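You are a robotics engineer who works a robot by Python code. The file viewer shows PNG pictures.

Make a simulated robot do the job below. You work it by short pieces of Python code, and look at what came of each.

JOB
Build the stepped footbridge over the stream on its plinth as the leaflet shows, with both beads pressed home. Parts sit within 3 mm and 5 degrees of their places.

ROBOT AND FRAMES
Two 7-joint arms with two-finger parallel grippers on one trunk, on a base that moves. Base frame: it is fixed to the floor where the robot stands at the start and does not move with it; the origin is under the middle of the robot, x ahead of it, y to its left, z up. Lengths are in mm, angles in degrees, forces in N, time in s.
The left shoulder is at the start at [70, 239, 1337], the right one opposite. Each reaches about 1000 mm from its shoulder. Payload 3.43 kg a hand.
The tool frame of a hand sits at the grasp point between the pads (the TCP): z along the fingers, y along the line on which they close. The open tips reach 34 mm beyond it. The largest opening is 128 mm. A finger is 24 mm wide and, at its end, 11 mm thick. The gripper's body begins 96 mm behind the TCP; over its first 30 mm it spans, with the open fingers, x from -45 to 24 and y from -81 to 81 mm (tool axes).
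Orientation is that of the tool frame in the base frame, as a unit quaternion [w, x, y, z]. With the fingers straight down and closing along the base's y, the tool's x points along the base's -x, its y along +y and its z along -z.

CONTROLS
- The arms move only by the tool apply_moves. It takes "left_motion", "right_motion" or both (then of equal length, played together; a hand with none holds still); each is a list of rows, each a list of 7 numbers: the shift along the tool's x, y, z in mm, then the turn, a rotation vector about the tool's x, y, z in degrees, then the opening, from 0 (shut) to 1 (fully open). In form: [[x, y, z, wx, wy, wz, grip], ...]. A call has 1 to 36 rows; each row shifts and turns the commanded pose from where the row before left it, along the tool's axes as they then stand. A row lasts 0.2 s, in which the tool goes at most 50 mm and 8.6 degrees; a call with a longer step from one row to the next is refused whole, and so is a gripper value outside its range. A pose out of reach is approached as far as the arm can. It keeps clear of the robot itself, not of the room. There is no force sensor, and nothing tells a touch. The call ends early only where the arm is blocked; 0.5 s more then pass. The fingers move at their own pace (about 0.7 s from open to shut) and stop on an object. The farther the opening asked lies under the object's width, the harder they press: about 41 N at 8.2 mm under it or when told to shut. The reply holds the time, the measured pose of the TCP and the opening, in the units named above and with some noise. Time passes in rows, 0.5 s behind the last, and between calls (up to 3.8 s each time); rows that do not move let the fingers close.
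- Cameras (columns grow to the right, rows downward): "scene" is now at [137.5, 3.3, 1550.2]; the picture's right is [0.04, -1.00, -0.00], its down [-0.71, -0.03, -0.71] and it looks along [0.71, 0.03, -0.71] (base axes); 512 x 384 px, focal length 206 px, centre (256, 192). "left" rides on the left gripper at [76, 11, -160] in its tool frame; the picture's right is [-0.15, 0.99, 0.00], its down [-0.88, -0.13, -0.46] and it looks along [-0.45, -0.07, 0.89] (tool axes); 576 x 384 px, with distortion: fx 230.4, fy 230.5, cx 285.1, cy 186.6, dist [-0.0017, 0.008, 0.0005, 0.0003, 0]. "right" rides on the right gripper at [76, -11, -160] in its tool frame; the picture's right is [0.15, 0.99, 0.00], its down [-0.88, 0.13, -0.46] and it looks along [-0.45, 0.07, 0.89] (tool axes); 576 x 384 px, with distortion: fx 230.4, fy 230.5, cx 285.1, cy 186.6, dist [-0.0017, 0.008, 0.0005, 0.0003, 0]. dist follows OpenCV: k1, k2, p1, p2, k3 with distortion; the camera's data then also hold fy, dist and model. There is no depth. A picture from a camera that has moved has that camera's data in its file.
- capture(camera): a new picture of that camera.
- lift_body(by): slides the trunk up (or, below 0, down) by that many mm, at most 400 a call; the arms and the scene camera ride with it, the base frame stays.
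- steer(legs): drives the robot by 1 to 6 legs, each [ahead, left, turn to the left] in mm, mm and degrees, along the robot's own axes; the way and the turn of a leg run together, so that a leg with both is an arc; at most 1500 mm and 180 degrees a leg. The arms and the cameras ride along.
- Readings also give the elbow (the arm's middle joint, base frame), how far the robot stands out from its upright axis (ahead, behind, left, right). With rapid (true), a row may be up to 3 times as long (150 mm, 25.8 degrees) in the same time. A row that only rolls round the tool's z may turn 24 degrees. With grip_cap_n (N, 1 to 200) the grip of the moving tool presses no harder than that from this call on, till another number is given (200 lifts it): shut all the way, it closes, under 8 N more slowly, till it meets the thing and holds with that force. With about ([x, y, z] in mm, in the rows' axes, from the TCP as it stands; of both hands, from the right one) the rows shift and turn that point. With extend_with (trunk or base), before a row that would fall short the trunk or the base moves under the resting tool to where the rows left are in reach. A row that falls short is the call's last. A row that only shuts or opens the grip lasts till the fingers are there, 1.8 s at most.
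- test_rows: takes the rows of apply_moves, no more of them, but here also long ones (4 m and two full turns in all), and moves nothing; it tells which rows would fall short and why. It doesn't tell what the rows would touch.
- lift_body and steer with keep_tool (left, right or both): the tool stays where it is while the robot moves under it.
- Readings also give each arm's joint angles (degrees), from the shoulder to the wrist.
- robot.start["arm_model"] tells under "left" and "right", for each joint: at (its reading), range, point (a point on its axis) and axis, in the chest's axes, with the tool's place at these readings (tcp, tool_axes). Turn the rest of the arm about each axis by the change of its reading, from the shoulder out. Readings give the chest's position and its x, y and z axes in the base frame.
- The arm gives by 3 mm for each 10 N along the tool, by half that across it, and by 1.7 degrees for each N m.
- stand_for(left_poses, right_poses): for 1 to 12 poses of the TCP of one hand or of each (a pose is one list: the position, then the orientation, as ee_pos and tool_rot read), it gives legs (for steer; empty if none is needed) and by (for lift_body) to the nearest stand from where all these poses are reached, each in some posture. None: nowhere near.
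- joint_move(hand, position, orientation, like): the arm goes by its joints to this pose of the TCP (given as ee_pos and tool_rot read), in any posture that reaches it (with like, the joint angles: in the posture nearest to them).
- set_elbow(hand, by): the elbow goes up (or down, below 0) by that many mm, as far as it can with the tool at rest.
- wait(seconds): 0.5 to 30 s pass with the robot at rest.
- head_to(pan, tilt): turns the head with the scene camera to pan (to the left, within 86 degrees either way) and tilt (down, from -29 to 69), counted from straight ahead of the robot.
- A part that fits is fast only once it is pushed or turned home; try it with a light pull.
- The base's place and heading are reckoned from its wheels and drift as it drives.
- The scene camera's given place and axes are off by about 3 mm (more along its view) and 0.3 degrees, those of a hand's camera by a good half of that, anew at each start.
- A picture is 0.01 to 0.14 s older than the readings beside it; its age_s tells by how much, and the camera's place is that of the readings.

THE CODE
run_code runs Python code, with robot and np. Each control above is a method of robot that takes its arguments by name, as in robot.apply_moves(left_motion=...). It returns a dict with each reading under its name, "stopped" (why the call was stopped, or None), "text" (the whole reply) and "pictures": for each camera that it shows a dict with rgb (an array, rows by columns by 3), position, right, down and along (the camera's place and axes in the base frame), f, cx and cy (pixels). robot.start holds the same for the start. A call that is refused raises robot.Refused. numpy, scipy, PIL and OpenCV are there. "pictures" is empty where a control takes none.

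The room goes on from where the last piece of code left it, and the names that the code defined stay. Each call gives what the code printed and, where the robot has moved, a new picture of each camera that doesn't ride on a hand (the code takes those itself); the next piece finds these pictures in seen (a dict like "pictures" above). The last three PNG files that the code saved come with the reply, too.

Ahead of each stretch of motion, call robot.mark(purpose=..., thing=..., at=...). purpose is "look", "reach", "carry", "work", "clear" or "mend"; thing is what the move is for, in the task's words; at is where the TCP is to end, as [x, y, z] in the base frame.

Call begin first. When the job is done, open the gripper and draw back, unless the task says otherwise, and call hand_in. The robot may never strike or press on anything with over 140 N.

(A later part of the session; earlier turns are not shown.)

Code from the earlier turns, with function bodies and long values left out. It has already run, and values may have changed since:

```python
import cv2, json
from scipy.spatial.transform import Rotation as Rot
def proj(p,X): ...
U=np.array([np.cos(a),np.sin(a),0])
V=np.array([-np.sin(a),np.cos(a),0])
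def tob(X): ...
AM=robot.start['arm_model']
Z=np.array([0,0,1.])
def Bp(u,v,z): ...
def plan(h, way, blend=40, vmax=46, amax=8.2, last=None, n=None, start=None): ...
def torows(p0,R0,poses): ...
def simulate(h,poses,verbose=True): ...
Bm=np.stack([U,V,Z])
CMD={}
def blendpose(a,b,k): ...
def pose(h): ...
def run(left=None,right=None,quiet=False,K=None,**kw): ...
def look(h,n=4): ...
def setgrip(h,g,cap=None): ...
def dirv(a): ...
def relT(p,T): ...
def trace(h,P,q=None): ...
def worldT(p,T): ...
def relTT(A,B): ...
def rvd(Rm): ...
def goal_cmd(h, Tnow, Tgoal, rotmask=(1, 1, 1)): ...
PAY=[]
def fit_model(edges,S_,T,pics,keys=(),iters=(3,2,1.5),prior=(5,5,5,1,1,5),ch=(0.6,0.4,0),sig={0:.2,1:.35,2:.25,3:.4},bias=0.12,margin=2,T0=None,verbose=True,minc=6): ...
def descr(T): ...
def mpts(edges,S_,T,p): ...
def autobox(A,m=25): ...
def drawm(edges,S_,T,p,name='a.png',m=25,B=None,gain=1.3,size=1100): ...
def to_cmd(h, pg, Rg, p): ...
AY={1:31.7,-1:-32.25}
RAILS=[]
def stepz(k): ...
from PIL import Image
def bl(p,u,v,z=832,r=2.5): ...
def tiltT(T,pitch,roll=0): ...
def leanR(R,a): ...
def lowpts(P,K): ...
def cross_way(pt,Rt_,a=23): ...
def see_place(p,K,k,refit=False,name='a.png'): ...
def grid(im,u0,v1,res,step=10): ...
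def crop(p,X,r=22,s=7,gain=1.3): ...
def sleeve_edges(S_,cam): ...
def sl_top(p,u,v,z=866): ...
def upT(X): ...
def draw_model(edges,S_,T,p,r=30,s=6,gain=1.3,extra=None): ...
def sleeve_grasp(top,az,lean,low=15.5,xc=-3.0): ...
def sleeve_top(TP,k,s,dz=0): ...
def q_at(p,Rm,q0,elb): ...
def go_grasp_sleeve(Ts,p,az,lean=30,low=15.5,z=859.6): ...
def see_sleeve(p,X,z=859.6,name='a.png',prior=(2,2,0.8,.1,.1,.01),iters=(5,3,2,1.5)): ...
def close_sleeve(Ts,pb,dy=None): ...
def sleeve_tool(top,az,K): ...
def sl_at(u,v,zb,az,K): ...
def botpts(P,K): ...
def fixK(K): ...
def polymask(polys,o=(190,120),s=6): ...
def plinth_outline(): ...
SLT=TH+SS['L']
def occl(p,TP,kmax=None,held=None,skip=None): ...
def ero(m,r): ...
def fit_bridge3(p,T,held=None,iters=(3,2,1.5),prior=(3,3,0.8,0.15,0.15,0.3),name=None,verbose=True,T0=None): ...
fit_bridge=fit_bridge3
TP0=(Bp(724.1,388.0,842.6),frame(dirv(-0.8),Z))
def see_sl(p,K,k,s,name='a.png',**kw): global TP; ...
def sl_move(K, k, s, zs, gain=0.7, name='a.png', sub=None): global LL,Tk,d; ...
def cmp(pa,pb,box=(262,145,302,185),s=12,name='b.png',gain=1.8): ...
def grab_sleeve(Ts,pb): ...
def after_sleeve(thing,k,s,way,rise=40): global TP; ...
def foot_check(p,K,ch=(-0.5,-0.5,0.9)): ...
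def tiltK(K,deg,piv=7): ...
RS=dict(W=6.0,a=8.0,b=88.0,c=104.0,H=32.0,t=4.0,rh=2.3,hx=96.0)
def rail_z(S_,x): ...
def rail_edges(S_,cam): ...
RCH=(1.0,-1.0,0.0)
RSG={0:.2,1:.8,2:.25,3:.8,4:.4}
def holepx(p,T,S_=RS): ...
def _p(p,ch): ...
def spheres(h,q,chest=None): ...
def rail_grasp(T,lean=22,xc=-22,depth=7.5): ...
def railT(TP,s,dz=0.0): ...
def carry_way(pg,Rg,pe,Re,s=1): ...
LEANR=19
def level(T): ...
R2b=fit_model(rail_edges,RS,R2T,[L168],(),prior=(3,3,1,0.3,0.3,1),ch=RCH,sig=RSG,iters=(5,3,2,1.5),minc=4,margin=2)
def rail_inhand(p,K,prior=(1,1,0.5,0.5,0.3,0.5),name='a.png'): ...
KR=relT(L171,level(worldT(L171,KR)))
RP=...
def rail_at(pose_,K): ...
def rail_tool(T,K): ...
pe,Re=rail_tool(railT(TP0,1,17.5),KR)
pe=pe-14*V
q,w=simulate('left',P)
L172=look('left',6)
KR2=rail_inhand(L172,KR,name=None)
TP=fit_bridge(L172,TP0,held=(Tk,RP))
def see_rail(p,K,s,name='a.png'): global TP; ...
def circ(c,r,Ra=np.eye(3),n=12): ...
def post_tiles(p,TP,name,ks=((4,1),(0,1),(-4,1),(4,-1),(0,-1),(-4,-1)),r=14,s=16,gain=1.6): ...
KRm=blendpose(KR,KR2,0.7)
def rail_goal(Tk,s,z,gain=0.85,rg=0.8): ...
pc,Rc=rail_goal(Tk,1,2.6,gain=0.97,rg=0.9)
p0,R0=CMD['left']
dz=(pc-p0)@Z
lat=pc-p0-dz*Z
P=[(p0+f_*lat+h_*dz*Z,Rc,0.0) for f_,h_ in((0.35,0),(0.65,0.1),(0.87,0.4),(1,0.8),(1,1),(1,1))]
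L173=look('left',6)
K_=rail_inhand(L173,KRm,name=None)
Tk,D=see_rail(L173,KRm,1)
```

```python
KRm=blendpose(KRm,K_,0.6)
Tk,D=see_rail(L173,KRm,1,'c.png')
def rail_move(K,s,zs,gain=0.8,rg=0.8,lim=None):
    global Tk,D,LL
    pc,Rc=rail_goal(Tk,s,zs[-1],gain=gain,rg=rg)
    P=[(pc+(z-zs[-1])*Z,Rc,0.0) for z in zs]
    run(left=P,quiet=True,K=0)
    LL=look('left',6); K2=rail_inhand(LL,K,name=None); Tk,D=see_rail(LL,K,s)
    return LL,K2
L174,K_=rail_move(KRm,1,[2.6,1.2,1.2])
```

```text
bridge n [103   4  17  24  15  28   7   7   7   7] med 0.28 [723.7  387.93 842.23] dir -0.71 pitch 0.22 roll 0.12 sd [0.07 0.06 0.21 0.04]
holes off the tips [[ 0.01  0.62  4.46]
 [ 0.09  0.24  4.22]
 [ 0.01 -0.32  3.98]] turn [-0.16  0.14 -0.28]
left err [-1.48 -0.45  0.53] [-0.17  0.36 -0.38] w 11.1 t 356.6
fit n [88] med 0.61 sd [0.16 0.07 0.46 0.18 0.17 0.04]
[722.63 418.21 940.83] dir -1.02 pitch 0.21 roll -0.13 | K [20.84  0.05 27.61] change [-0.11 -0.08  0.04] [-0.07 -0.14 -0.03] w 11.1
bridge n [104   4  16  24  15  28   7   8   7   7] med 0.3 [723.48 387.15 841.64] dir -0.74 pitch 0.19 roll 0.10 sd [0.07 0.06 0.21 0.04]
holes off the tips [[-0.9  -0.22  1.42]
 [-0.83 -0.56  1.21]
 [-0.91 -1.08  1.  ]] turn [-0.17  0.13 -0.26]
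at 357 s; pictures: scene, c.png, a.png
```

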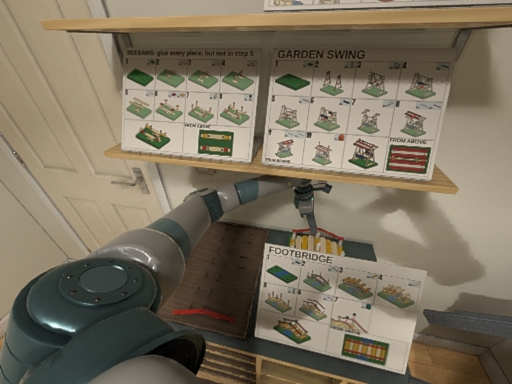

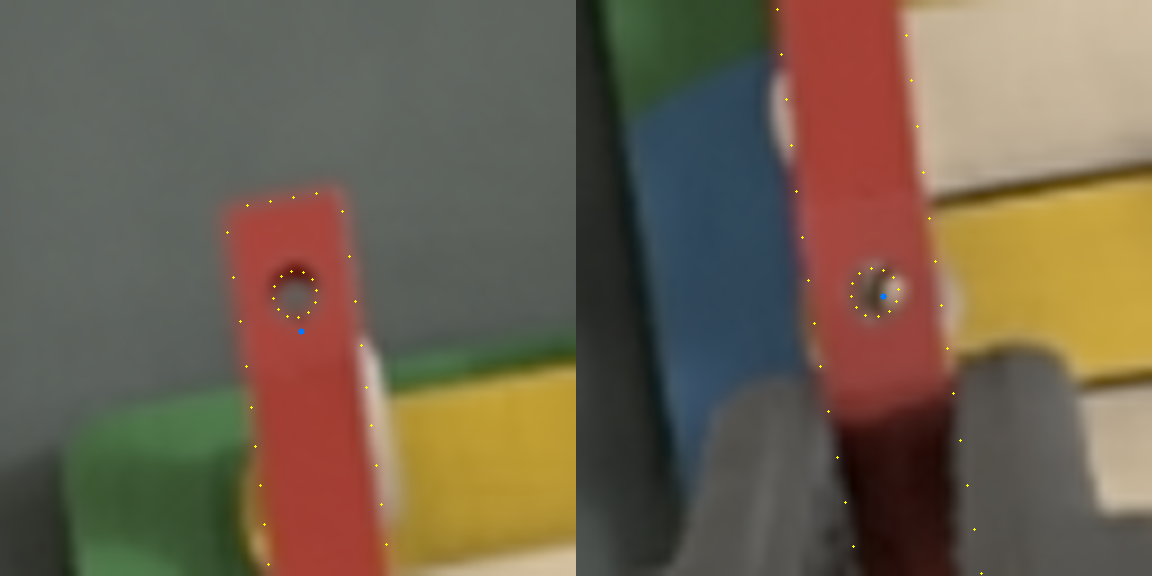

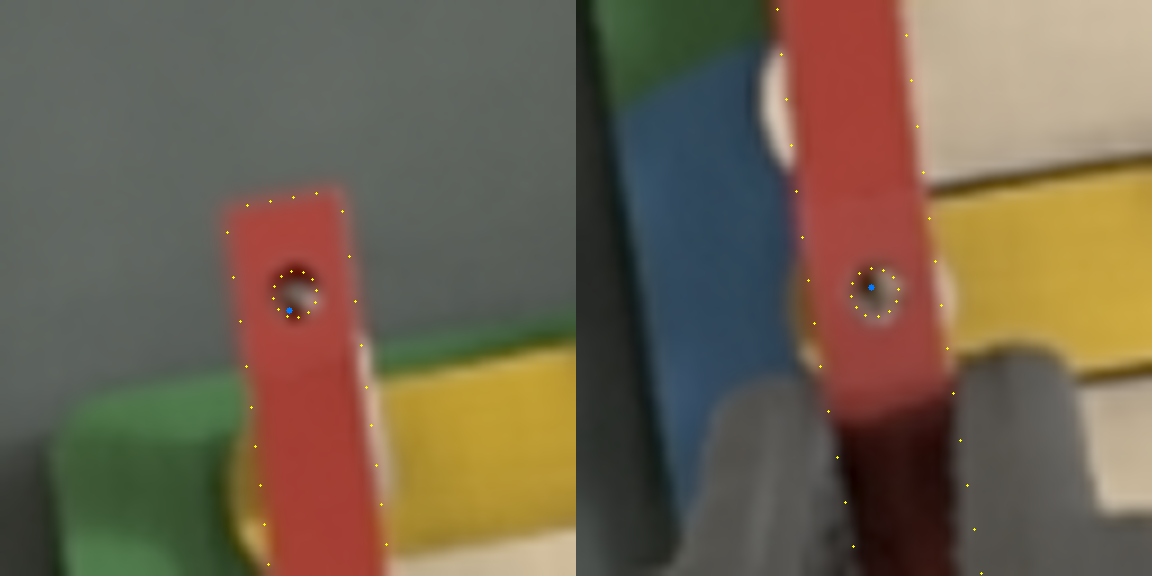

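```python
L175,K_=rail_move(KRm,1,[1.2,0.9],gain=0.9,rg=0.9)
```

```text
left err [-0.64 -0.57  1.74] [ 0.1   0.12 -0.23] w 11.1 t 357.0
fit n [88] med 0.45 sd [0.15 0.07 0.45 0.17 0.17 0.04]
[724.28 418.78 941.92] dir -0.61 pitch 0.55 roll 0.27 | K [20.85  0.01 27.54] change [-0.1  -0.12 -0.03] [-0.1  -0.13  0.01] w 11.1
bridge n [102   4  16  24  16  28   7   7   7   7] med 0.34 [725.2  387.51 843.46] dir -0.72 pitch 0.30 roll 0.15 sd [0.07 0.06 0.21 0.04]
holes off the tips [[-0.62 -0.34  0.2 ]
 [-0.68 -0.29  0.39]
 [-0.62  0.    0.58]] turn [ 0.22 -0.11  0.1 ]
at 357 s; pictures: scene, a.png
```

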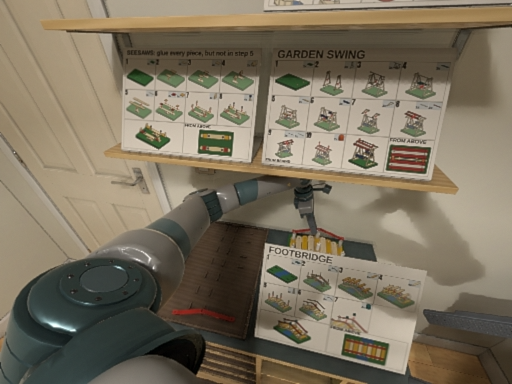

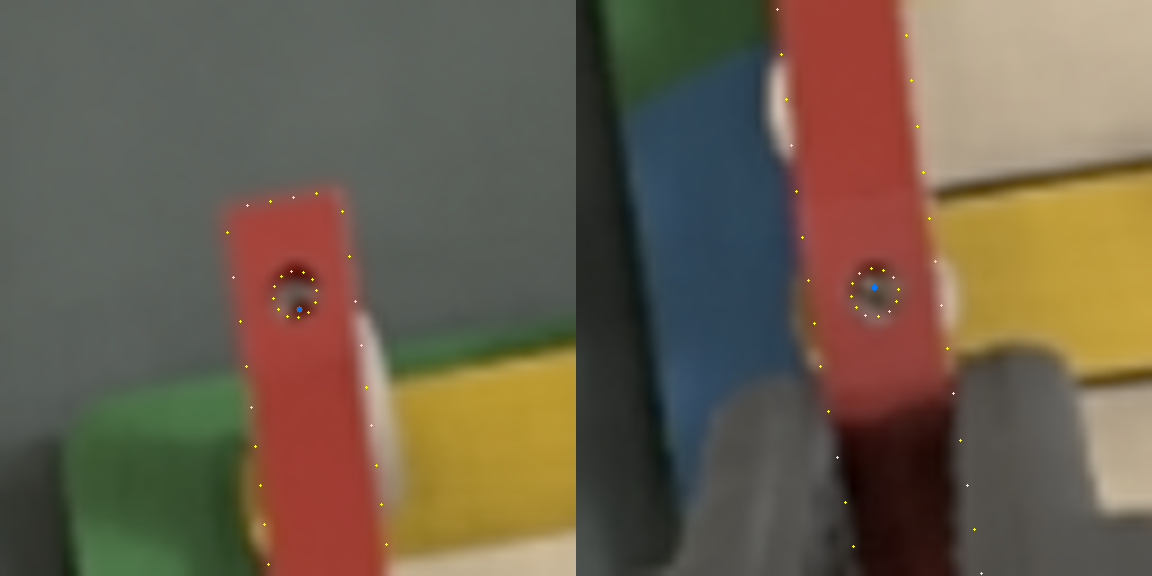

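```python
L176,K_=rail_move(KRm,1,[0.3,-0.8,-2.2,-3.6],gain=1.15,rg=0.4)
```

```text
left err [-0.66 -0.01  0.96] [ 0.27 -0.01 -0.08] w 11.1 t 358.2
fit n [89] med 0.41 sd [0.14 0.07 0.45 0.16 0.16 0.04]
[725.42 419.83 937.11] dir -0.48 pitch 0.47 roll 0.37 | K [21.09  0.01 27.74] change [ 0.14 -0.12  0.17] [-0.08  0.03  0.02] w 11.1
bridge n [102   3  18  25  16  28   7   7   7   7] med 0.36 [724.31 388.05 841.87] dir -0.71 pitch 0.24 roll 0.13 sd [0.07 0.06 0.21 0.04]
holes off the tips [[ 1.09  0.04 -3.15]
 [ 0.95  0.2  -2.72]
 [ 1.09  0.73 -2.3 ]] turn [ 0.33 -0.25  0.21]
at 358 s; pictures: scene, a.png
```

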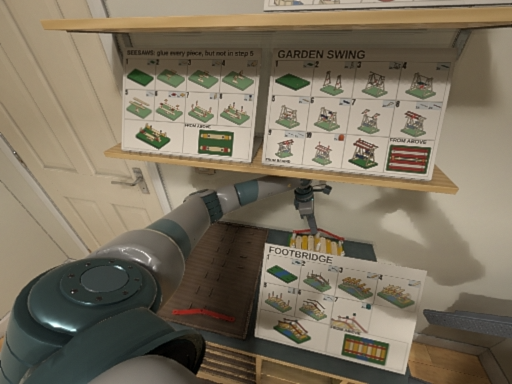

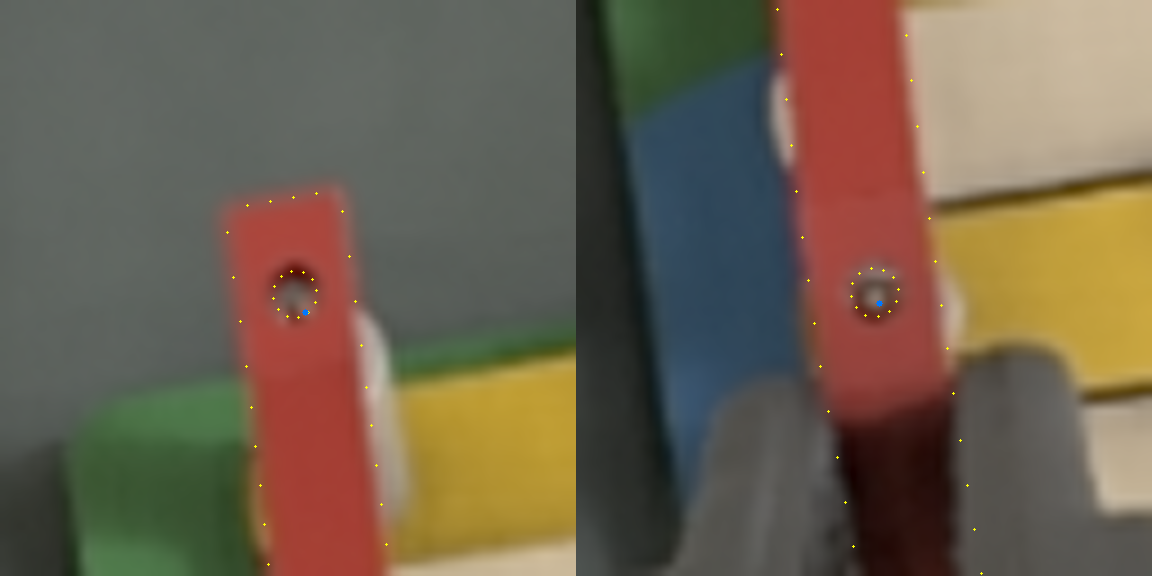

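```python
L177,K_=rail_move(KRm,1,[-3.2,-4.4,-5.8,-7.0],gain=0.6,rg=0.6)
```

```text
left err [-1.09 -0.9   2.4 ] [-0.1  -0.28  0.04] w 11.1 t 359.4
fit n [88] med 0.62 sd [0.21 0.07 0.45 0.18 0.18 0.05]
[724.45 418.76 934.45] dir -0.45 pitch 0.67 roll -0.29 | K [21.02  0.03 27.68] change [ 0.08 -0.09  0.11] [-0.18 -0.06  0.06] w 11.1
bridge n [102   3  17  24  15  28   7   7   7   7] med 0.33 [724.36 386.78 842.69] dir -0.68 pitch 0.29 roll 0.09 sd [0.07 0.06 0.21 0.04]
holes off the tips [[ 0.28 -0.09 -6.76]
 [ 0.09  0.31 -6.21]
 [ 0.27  0.5  -5.65]] turn [-0.2  -0.33  0.17]
at 359 s; pictures: scene, a.png
```

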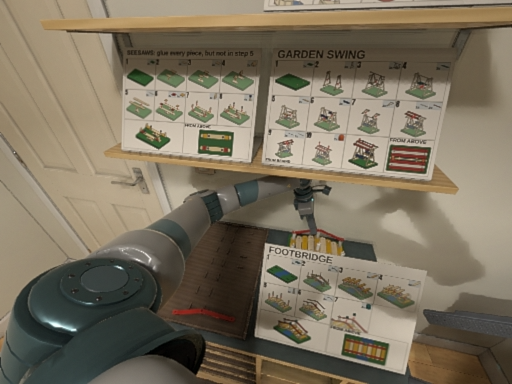

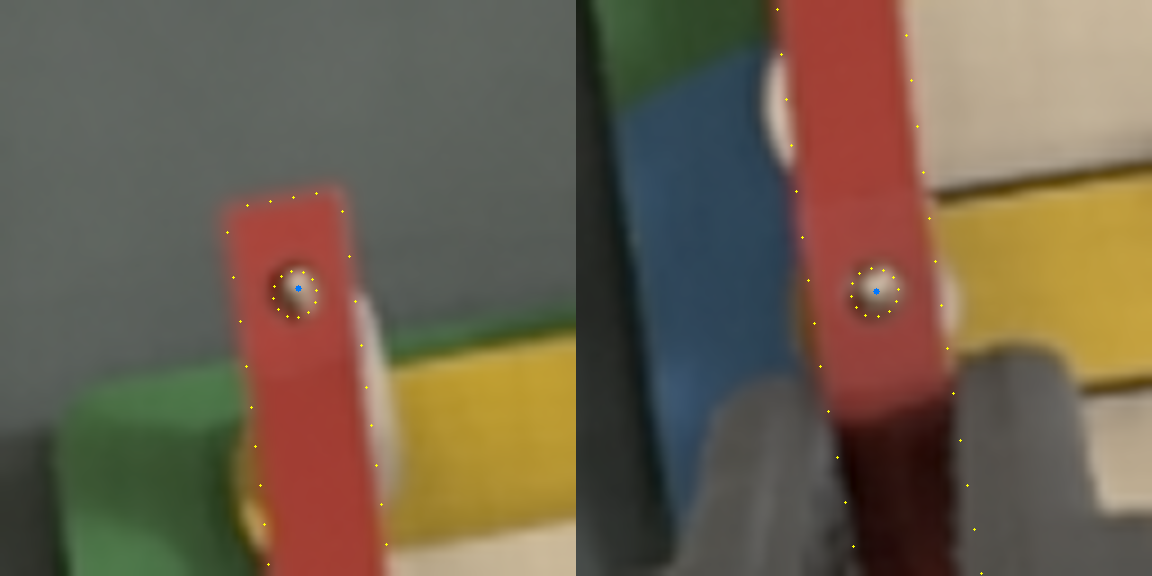

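```python
L178,K_=rail_move(KRm,1,[-8,-10,-11.5,-12.2],gain=0.5,rg=0.4)
```

```text
left err [0.82 0.3  2.42] [0.19 0.14 0.02] w 11.1 t 360.4
fit n [85] med 0.67 sd [0.27 0.08 0.46 0.2  0.2  0.05]
[726.16 419.87 928.24] dir -0.52 pitch 0.13 roll 0.09 | K [20.96  0.06 27.69] change [ 0.01 -0.07  0.12] [-0.16 -0.06  0.07] w 11.1
bridge n [101   3  16  26  17  32   7   7   7   7] med 0.39 [725.53 388.16 842.82] dir -0.77 pitch 0.31 roll 0.12 sd [0.07 0.05 0.2  0.04]
holes off the tips [[  0.47  -0.09 -12.14]
 [  0.6    0.14 -12.55]
 [  0.46   0.5  -12.95]] turn [0.12 0.24 0.18]
at 360 s; pictures: scene, a.png
```

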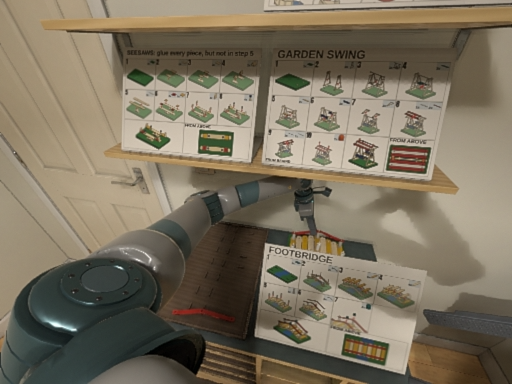

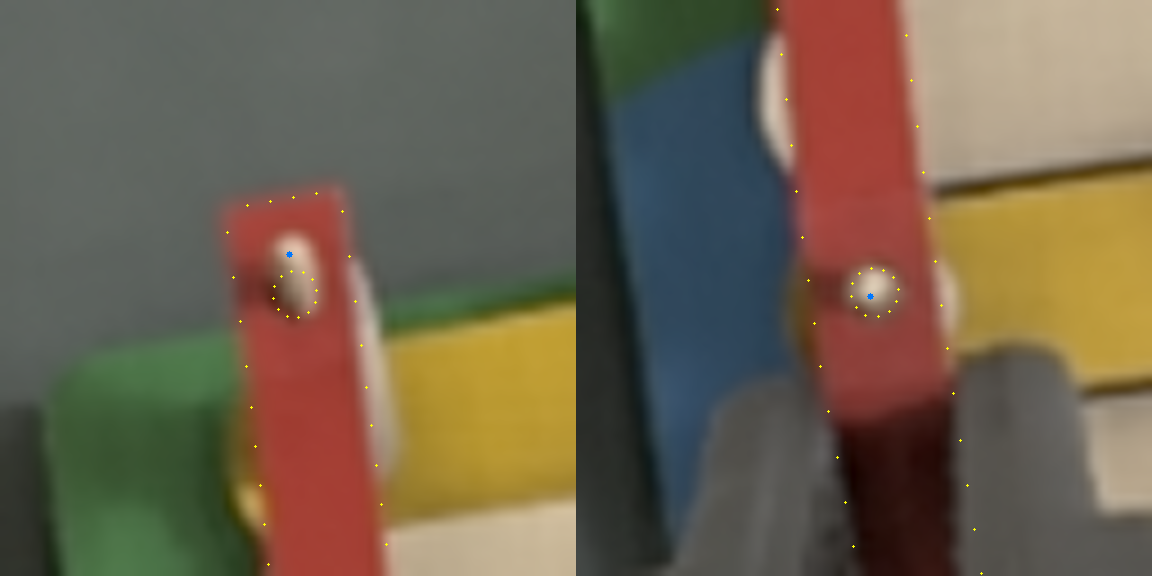

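```python
pg,Rg=rail_grasp(level(R2b),LEANR,xc=-22,depth=8); print(tob(pg))
p0,R0=CMD['left']; g22=23/128
way=[(p0+28*Z,R0,g22),(Bp(650,392,974),R0,g22),(Bp(520,368,955),R0,g22),(Bp(430,310,938),R0,g22),(Bp(365,170,928),Rg,g22),(pg+30*Z,Rg,g22)]
P2=plan('left',way,blend=12,last=10,start=(p0,R0))
PAY[:]=[]
q=trace('left',P2)
q=trace('left',[(pg+15*Z,Rg,0),(pg,Rg,0)],q)
```

```text
[328.   53.4 881.3]
0 [696. 420. 964.] [  56.   40.  -53.   80. -108.   81.  -31.]  [ 341.  221. 1161.] {'shelf': (23, 'wrist'), 'wall': (13, 'body')}
1 [669. 403. 974.] [  54.   45.  -52.   86. -106.   81.  -29.]  [ 308.  214. 1164.] {'shelf': (14, 'wrist'), 'wall': (30, 'body')}
2 [628. 388. 971.] [  51.   50.  -51.   92. -105.   80.  -29.]  [ 265.  201. 1168.] {'shelf': (16, 'wrist'), 'wall': (45, 'body')}
3 [585. 380. 964.] [  47.   56.  -50.   95. -103.   78.  -31.]  [ 225.  185. 1175.] {'shelf': (23, 'wrist'), 'wall': (53, 'body')}
4 [542. 372. 958.] [  43.   61.  -49.   98. -100.   75.  -33.]  [ 189.  168. 1186.] {'shelf': (29, 'wrist')}
5 [502. 356. 952.] [ 39.  67. -48. 101. -98.  71. -35.]  [ 153.  148. 1203.] {'shelf': (25, 'fore')}
6 [465. 332. 945.] [ 34.  73. -48. 105. -96.  66. -36.]  [ 119.  127. 1227.] {'shelf': (24, 'fore')}
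7 [430. 307. 938.] [ 29.  79. -49. 109. -94.  59. -37.]  [  91.  106. 1258.] {'shelf': (28, 'fore')}
8 [410. 267. 935.] [ 25.  85. -52. 116. -95.  52. -32.]  [  71.   89. 1292.] {'shelf': (42, 'fore')}
9 [392. 227. 932.] [ 22.  91. -55. 122. -99.  44. -27.]  [  57.   74. 1326.] {}
10 [373. 187. 929.] [  20.   96.  -60.  127. -105.   37.  -20.]  [  50.   61. 1358.] {}
11 [357. 146. 925.] [  18.  100.  -67.  132. -115.   31.  -12.]  [  46.   51. 1381.] {}
12 [344. 104. 919.] [  19.  102.  -75.  136. -128.   27.   -2.]  [  42.   42. 1393.] {}
13 [336.  78. 915.] [  21.  103.  -82.  138. -138.   25.    4.]  [  39.   35. 1397.] {}
14 [331.  62. 913.] [  23.  103.  -86.  140. -144.   25.    8.]  [  37.   30. 1399.] {}
15 [328.  53. 911.] [  24.  103.  -89.  140. -147.   25.   11.]  [  36.   28. 1399.] {}
0 [328.  53. 896.] [  24.  101.  -91.  139. -150.   25.   13.]  [  36.   33. 1385.] {}
1 [328.  53. 881.] [  25.   99.  -92.  137. -153.   24.   15.]  [  37.   38. 1371.] {}
at 360 s; pictures: none, as the robot has not moved
```

```python
print(AM['left']['range'])
P0=[(p0+1.0*Z,R0,g22)]*2+[(p0+10*Z,R0,g22),(p0+22*Z-3*U,R0,g22)]
P2=plan('left',way[1:],blend=25,last=10,start=P0[-1][:2]); P2=[(a,b,g22) for a,b,_ in P2]
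P=P0+P2
q,w=simulate('left',P)
print(robot.test_rows(left_motion=torows(*pose('left'),P+[(pg,Rg,g22)]))['text'][:400])
robot.mark(purpose='clear',thing='red rail',at=list(map(float,P0[-1][0])))
run(left=P0,quiet=True,K=0); RAILS.append(1)
L179=look('left',6)
TP=fit_bridge(L179,TP0)
T=fit_model(rail_edges,RS,railT(TP,1),[L179],(),prior=(2,2,3,0.5,1,1),ch=RCH,sig=RSG,iters=(3,2,1.5),minc=4,margin=1)
r_=relTT(railT(TP,1),T); print(r_[0].round(2),rvd(r_[1]).round(2))
Image.fromarray(cv2.resize(L179['rgb'][:270,160:460],None,fx=4,fy=4,interpolation=cv2.INTER_CUBIC)).save('b.png')
```

```text
[[-66.0, 170.0], [-23.0, 147.0], [-147.0, 147.0], [2.0, 144.0], [-164.0, 164.0], [-115.0, 115.0], [-172.0, 172.0]]
left 19 rows; end q [  24.  104.  -89.  141. -147.   25.   10.] elbow [  35.   27. 1400.] {'shelf': (13, 'wrist', 5), 'leaf': (101, 'cam', 12), 'wall': (13, 'body', 0), 'glue': (175, 'finger', 0), 'bench': (125, 'body', 18)}
every row is in reach
left err [-0.47 -1.65  0.3 ] [0.21 0.07 0.1 ] w 23.3 t 362.0
bridge n [103   5  17  24  14  29   9   7   8   8] med 0.34 [724.39 386.99 842.5 ] dir -0.69 pitch 0.28 roll 0.11 sd [0.07 0.05 0.21 0.04]
fit n [112] med 0.55 sd [0.29 0.13 1.41 0.18 0.47 0.06]
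[ 0.8  0.7 -5.4] [-0.2 -1.3  0.1]
at 362 s; pictures: scene, b.png
```

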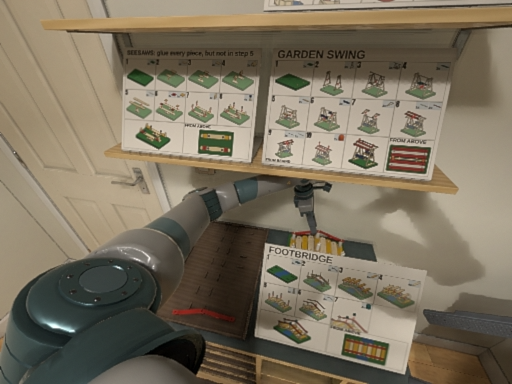

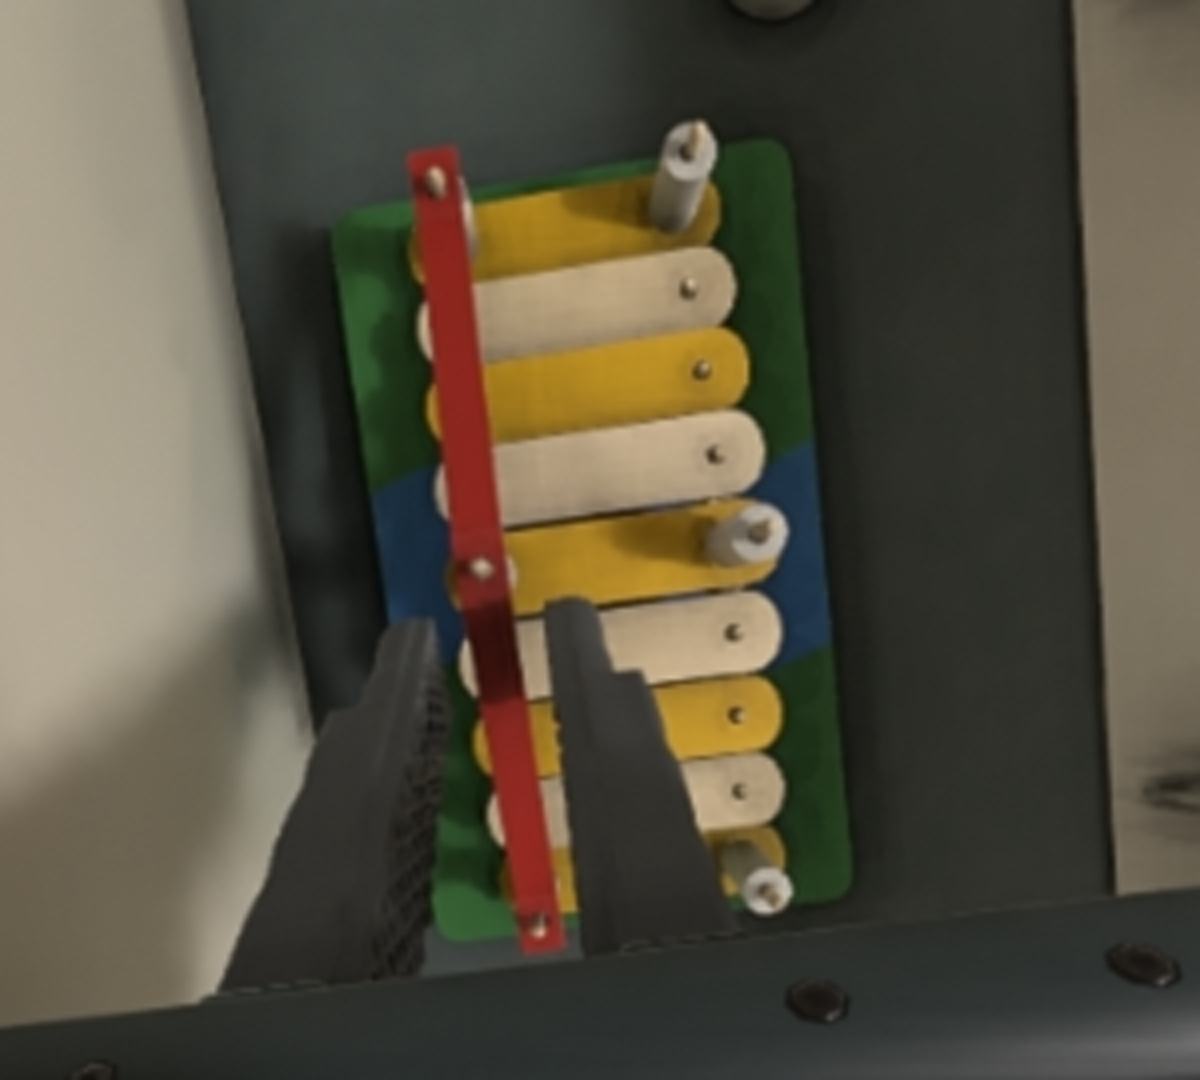

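```python
robot.mark(purpose='reach',thing='red rail',at=list(map(float,pg)))
run(left=P2+[P2[-1]])
L180=look('left',5)
T=fit_model(rail_edges,RS,R2b,[L180],(),prior=(3,3,1,0.3,0.3,1),ch=RCH,sig=RSG,iters=(5,3,2,1.5),minc=4,margin=2); print(descr(T))
R2c=T; print(relT(L180,T)[0])
drawm(rail_edges,RS,T,L180,'a.png',m=35,size=1200)
```

```text
left err [-2.33  0.51  2.41] [-0.1  -0.26 -0.31] w 23.3 t 365.4
left tcp [326.6  53.7 912.8] tips [337.7  54.7 880.6] w 23.3 q [  20.  104.  -85.  140. -148.   23.   11.] elbow [  41.   30. 1406.] {'shelf': (180, 'fore'), 'leaf': (194, 'finger'), 'wall': (381, 'body'), 'glue': (566, 'cam'), 'bench': (123, 'body')}
fit n [117] med 0.24 sd [0.11 0.05 0.26 0.13 0.12 0.03]
[357.94  55.12 862.04] dir 5.08 pitch 0.18 roll -0.09
[13.4  1.4 59.4]
at 365 s; pictures: scene, a.png
```

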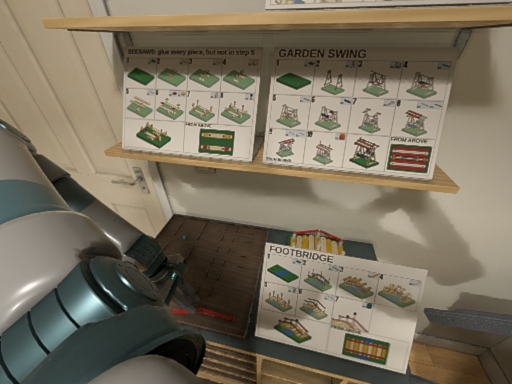

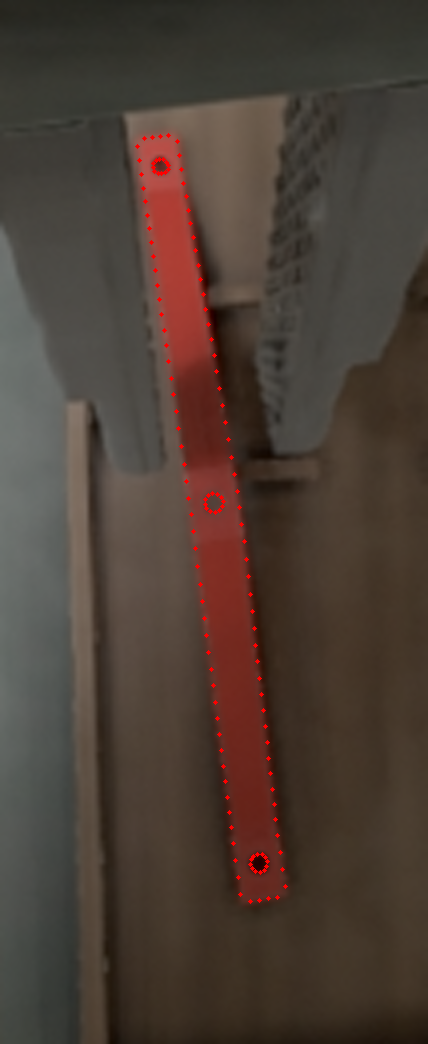

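```python
pg,Rg=rail_grasp(level(R2c),LEANR,xc=-22.5,depth=8)
K=relTT((pg,Rg),level(R2c))
pc,Rc=to_cmd('left',pg,Rg,L180)
P=plan('left',[(pc+14*Z,Rc,g22),(pc,Rc,g22)],last=5,blend=5)
run(left=P+[P[-1]],quiet=True,K=0)
L181=look('left',6)
T=fit_model(rail_edges,RS,R2c,[L181],(),prior=(3,3,0.7,0.2,0.2,1),ch=RCH,sig=RSG,iters=(4,3,2,1.5),minc=4,margin=1); print(descr(T))
R2d=T; Kb=relT(L181,T); print('in tool',Kb[0],'wanted',K[0],rvd(Kb[1]@K[1].T))
drawm(rail_edges,RS,T,L181,'a.png',m=25,size=1200)
```

```text
left err [-1.66  1.05 -0.97] [0.12 0.23 0.23] w 23.3 t 366.7
fit n [114] med 0.39 sd [0.14 0.06 0.47 0.12 0.15 0.03]
[357.31  56.45 861.82] dir 5.15 pitch 0.20 roll -0.01
in tool [24.  -0.2 26.1] wanted [23.2 -0.  27.8] [-0.3  0.5  0.2]
at 367 s; pictures: scene, a.png
```

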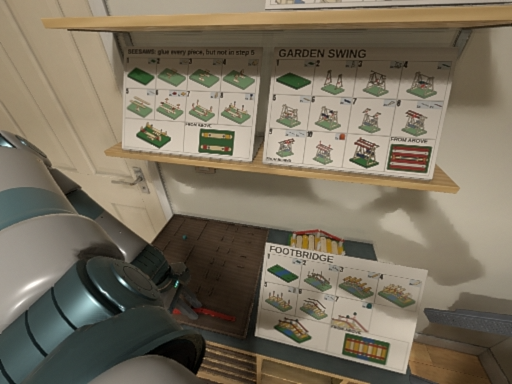

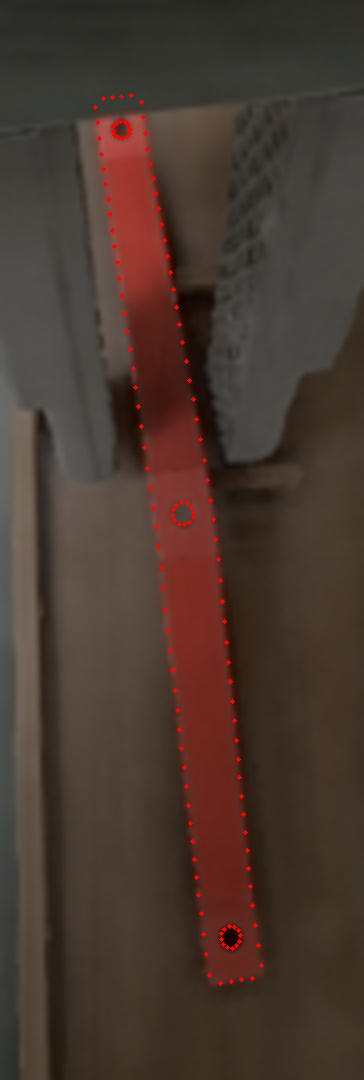

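```python
setgrip('left',0.0,25)
L182=look('left',6)
KR=rail_inhand(L182,Kb)
KRf=KR; KR=blendpose(relT(L182,level(worldT(L182,KR))),KRf,0.4)
PAY[:]=[KR[0]+KR[1]@np.array(a) for a in((105,0,-34.),(-105,0,-34.),(50,0,-18.))]
pe,Re=rail_tool(railT(TP0,-1,17.5),KR); pe=pe+12*V
p0,R0=CMD['left']
P=plan('left',[(p0+36*Z,R0,0),(Bp(335,160,925),Re,0),(Bp(350,270,928),Re,0),(Bp(420,355,944),Re,0),(Bp(480,384,962),Re,0),(Bp(640,382,972),Re,0),(pe,Re,0)],blend=28,last=8)
q=trace('left',P)
for p_ in P:
    T=rail_at(p_,KR); print(tob(T[0]+T[1]@[105,0,-36]).round(),tob(T[0]+T[1]@[-105,0,-36]).round())
```

```text
left err [-0.91 -0.48 -1.  ] [0.27 0.27 0.25] w 10.9 t 369.5
fit n [91] med 0.31 sd [0.12 0.06 0.45 0.14 0.16 0.04]
[358.11  54.66 861.89] dir 5.46 pitch 0.21 roll 0.06 | K [24.07  0.09 26.03] change [ 0.07  0.31 -0.11] [-0.08 -0.03  0.29] w 10.9
0 [328.  52. 900.] [  21.  102.  -86.  139. -150.   25.   14.]  [  36.   34. 1385.] {}
1 [330.  82. 918.] [  16.  104.  -76.  138. -134.   24.    1.]  [  41.   37. 1404.] {}
2 [333. 127. 922.] [  14.  103.  -67.  132. -114.   26.  -18.]  [  44.   45. 1400.] {}
3 [337. 172. 925.] [ 16. 100. -61. 126. -99.  31. -32.]  [  45.   51. 1383.] {}
4 [343. 217. 927.] [ 18.  96. -57. 120. -92.  38. -39.]  [  48.   59. 1358.] {}
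5 [351. 261. 928.] [ 21.  92. -54. 113. -88.  45. -44.]  [  54.   70. 1328.] {'shelf': (45, 'fore')}
6 [374. 299. 934.] [ 26.  86. -51. 108. -89.  54. -44.]  [  68.   86. 1291.] {'shelf': (27, 'fore')}
7 [403. 334. 940.] [ 31.  79. -49. 103. -90.  61. -44.]  [  90.  106. 1256.] {'shelf': (18, 'fore')}
8 [436. 363. 949.] [ 37.  73. -49.  99. -93.  68. -42.]  [ 118.  129. 1230.] {'shelf': (16, 'fore')}
9 [477. 380. 960.] [ 42.  68. -49.  96. -95.  72. -40.]  [ 150.  150. 1211.] {'shelf': (15, 'fore'), 'wall': (53, 'body')}
10 [521. 383. 965.] [ 46.  63. -50.  96. -98.  75. -36.]  [ 181.  168. 1196.] {'shelf': (21, 'fore'), 'wall': (49, 'body')}
11 [567. 383. 967.] [  49.   58.  -52.   95. -101.   77.  -32.]  [ 214.  183. 1183.] {'shelf': (20, 'wrist'), 'wall': (50, 'body')}
12 [612. 382. 970.] [  51.   53.  -53.   93. -104.   79.  -29.]  [ 250.  197. 1174.] {'shelf': (18, 'wrist'), 'wall': (51, 'body')}
13 [650. 379. 970.] [  53.   48.  -54.   92. -106.   80.  -26.]  [ 281.  207. 1166.] {'shelf': (18, 'wrist'), 'wall': (54, 'body')}
14 [672. 374. 967.] [  54.   46.  -55.   91. -107.   80.  -24.]  [ 299.  210. 1161.] {'shelf': (21, 'wrist'), 'wall': (59, 'body')}
15 [685. 370. 965.] [  54.   44.  -55.   91. -108.   80.  -23.]  [ 309.  212. 1159.] {'shelf': (23, 'wrist')}
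16 [693. 368. 964.] [  54.   44.  -56.   91. -108.   80.  -23.]  [ 315.  213. 1157.] {'shelf': (25, 'wrist')}
[464.  64. 847.] [255.  45. 846.]
[466.  90. 866.] [256.  77. 865.]
[469. 130. 869.] [259. 126. 869.]
[473. 171. 872.] [263. 173. 872.]
[479. 215. 874.] [269. 218. 874.]
[487. 260. 875.] [277. 263. 875.]
[510. 298. 881.] [300. 301. 881.]
[539. 332. 887.] [329. 335. 887.]
[573. 361. 896.] [363. 364. 896.]
[613. 378. 907.] [403. 381. 907.]
[658. 382. 912.] [448. 385. 912.]
[703. 381. 914.] [493. 384. 914.]
[748. 380. 917.] [538. 383. 917.]
[786. 377. 917.] [576. 380. 917.]
[808. 372. 914.] [598. 375. 914.]
[821. 368. 912.] [611. 371. 912.]
[829. 366. 911.] [619. 369. 911.]
at 370 s; pictures: scene, a.png
```

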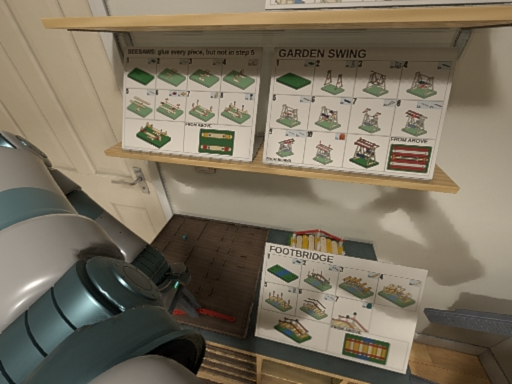

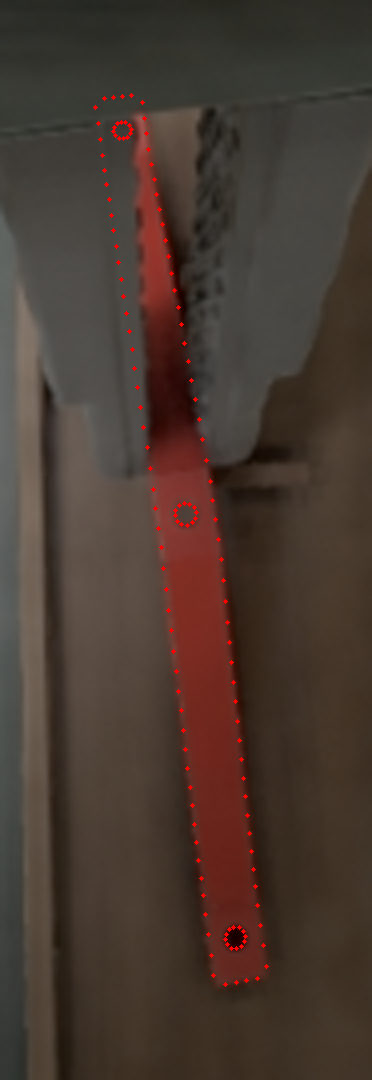

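```python
robot.mark(purpose='carry',thing='red rail',at=list(map(float,rail_tool(railT(TP0,-1,0),KR)[0])))
run(left=P+[P[-1]])
L183=look('left',6)
KR2=rail_inhand(L183,KR,name=None)
TP=TP0
KRm=blendpose(KR,KR2,0.5)
Tk,D=see_rail(L183,KRm,-1)
post_tiles(L183,TP,'c.png')
Image.fromarray(cv2.resize(L183['rgb'][:270,130:430],None,fx=4,fy=4,interpolation=cv2.INTER_CUBIC)).save('b.png')
```

```text
left err [-1.05  0.23 -0.5 ] [0.28 0.05 0.3 ] w 10.9 t 373.9
left tcp [691.9 368.3 963.3] tips [702.7 368.5 931.1] w 10.9 q [  50.   42.  -48.   92. -112.   85.  -24.] elbow [ 320.  205. 1135.] {'shelf': (25, 'wrist'), 'leaf': (105, 'fore'), 'wall': (66, 'body'), 'glue': (168, 'finger'), 'bench': (173, 'body'), 'pay-leaf': (152, 'load')}
fit n [91] med 0.78 sd [0.13 0.08 0.64 0.16 0.2  0.04]
[722.5  368.02 945.56] dir -0.45 pitch 0.04 roll 0.25 | K [23.83  0.31 26.49] change [-0.25  0.22  0.46] [-0.03 -0.09  0.05] w 10.9
bridge n [98  0 15 21  0 25  0  5  7] med 0.38 [723.54 387.95 843.3 ] dir -0.79 pitch 0.18 roll 0.07 sd [0.1  0.05 0.21 0.04]
holes off the tips [[-0.52 12.13  4.84]
 [-0.42 12.55  4.54]
 [-0.52 13.19  4.24]] turn [0.2  0.18 0.32]
at 374 s; pictures: scene, a.png, c.png, b.png
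```

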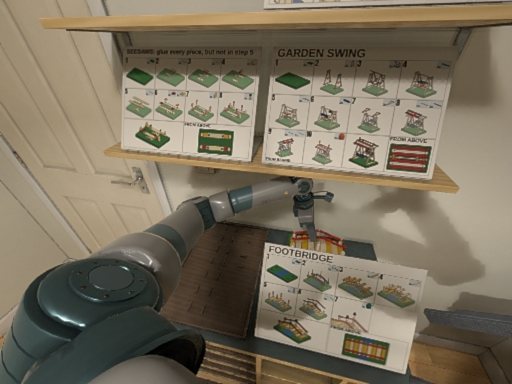

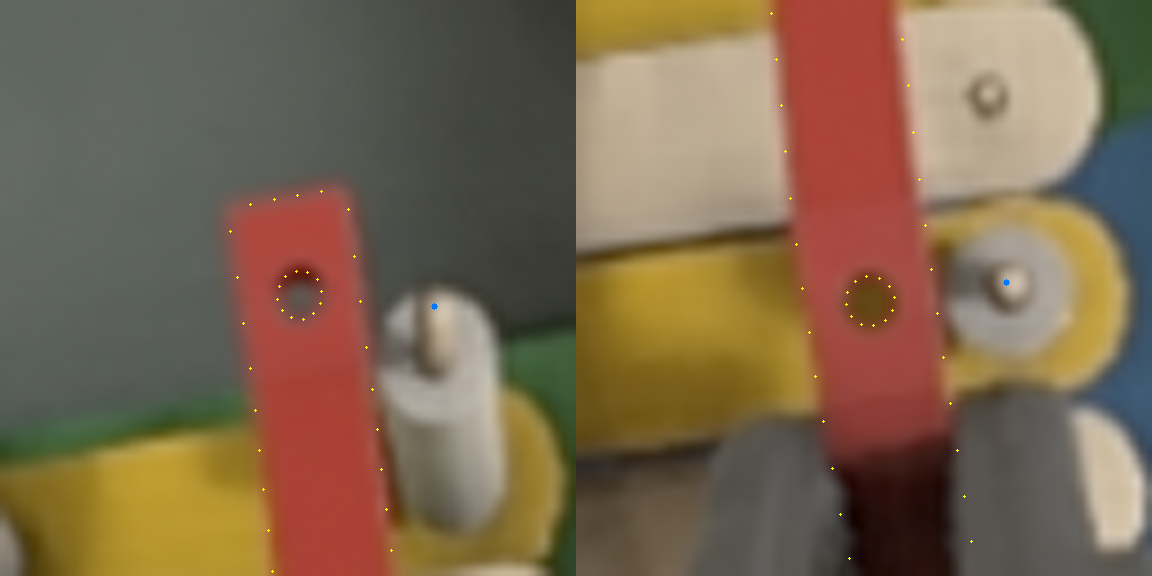

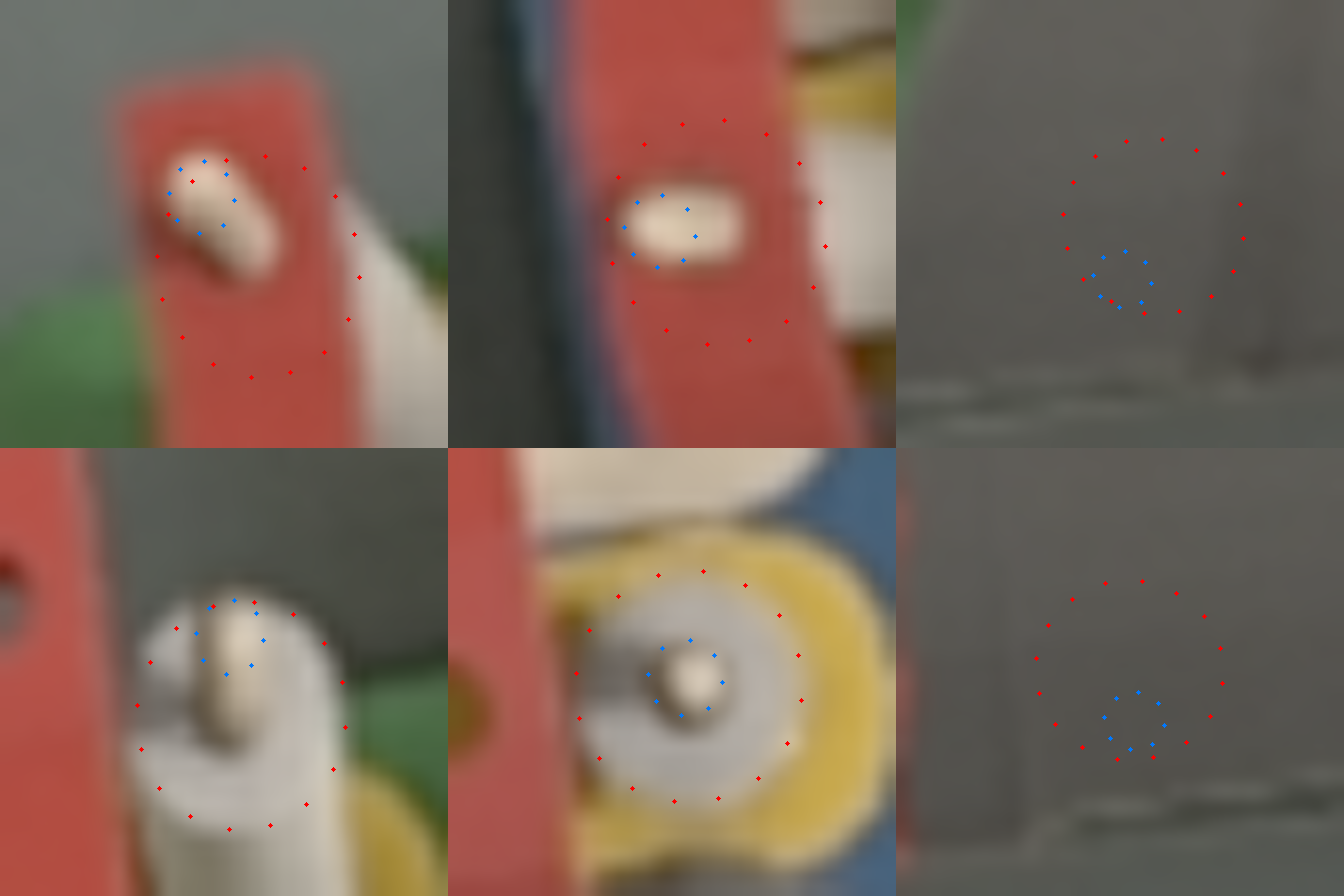

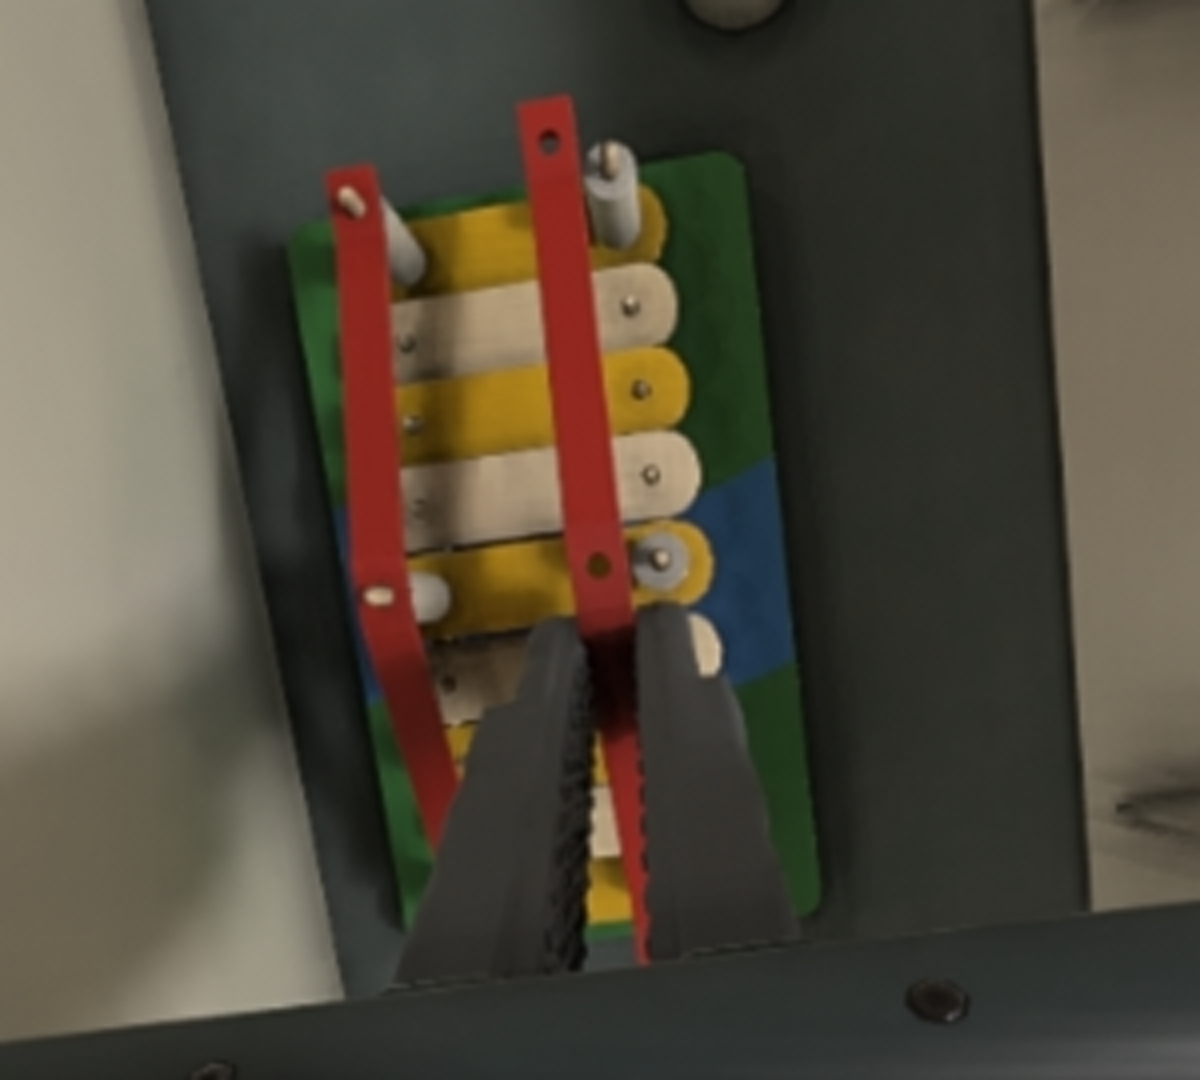

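```python
AY[-1]=-32.4
pc,Rc=rail_goal(Tk,-1,1.8,gain=0.97,rg=0.7); p0,R0=CMD['left']; print(tob(p0),tob(pc),Bm@rvd(Rc@R0.T))
dz=(pc-p0)@Z; lat=pc-p0-dz*Z
P=[(p0+f_*lat+h_*dz*Z,Rc,0.0) for f_,h_ in((0.35,0),(0.65,0.1),(0.87,0.4),(1,0.8),(1,1),(1,1))]
run(left=P,quiet=True,K=0)
L184=look('left',6)
K_=rail_inhand(L184,KRm,name=None)
KRm=blendpose(KRm,K_,0.5)
Tk,D=see_rail(L184,KRm,-1)
```

```text
[691.9 368.3 963.3] [692.1 356.2 960.5] [-0.1 -0.1 -0.2]
left err [-0.21  1.82 -0.37] [ 0.19  0.16 -0.2 ] w 10.9 t 375.2
fit n [91] med 0.87 sd [0.13 0.09 0.74 0.17 0.24 0.05]
[722.83 357.42 942.23] dir -1.01 pitch 0.21 roll 0.05 | K [23.67  0.18 26.78] change [-0.28 -0.02  0.52] [-0.15 -0.23  0.01] w 10.9
bridge n [79  0 19 21  0 28  0  4  6] med 0.34 [724.22 388.22 842.45] dir -0.88 pitch 0.20 roll 0.05 sd [0.11 0.06 0.25 0.05]
holes off the tips [[-0.58  1.94  2.29]
 [-0.52  1.68  2.11]
 [-0.58  1.51  1.92]] turn [ 0.08  0.11 -0.13]
at 375 s; pictures: scene, a.png
```

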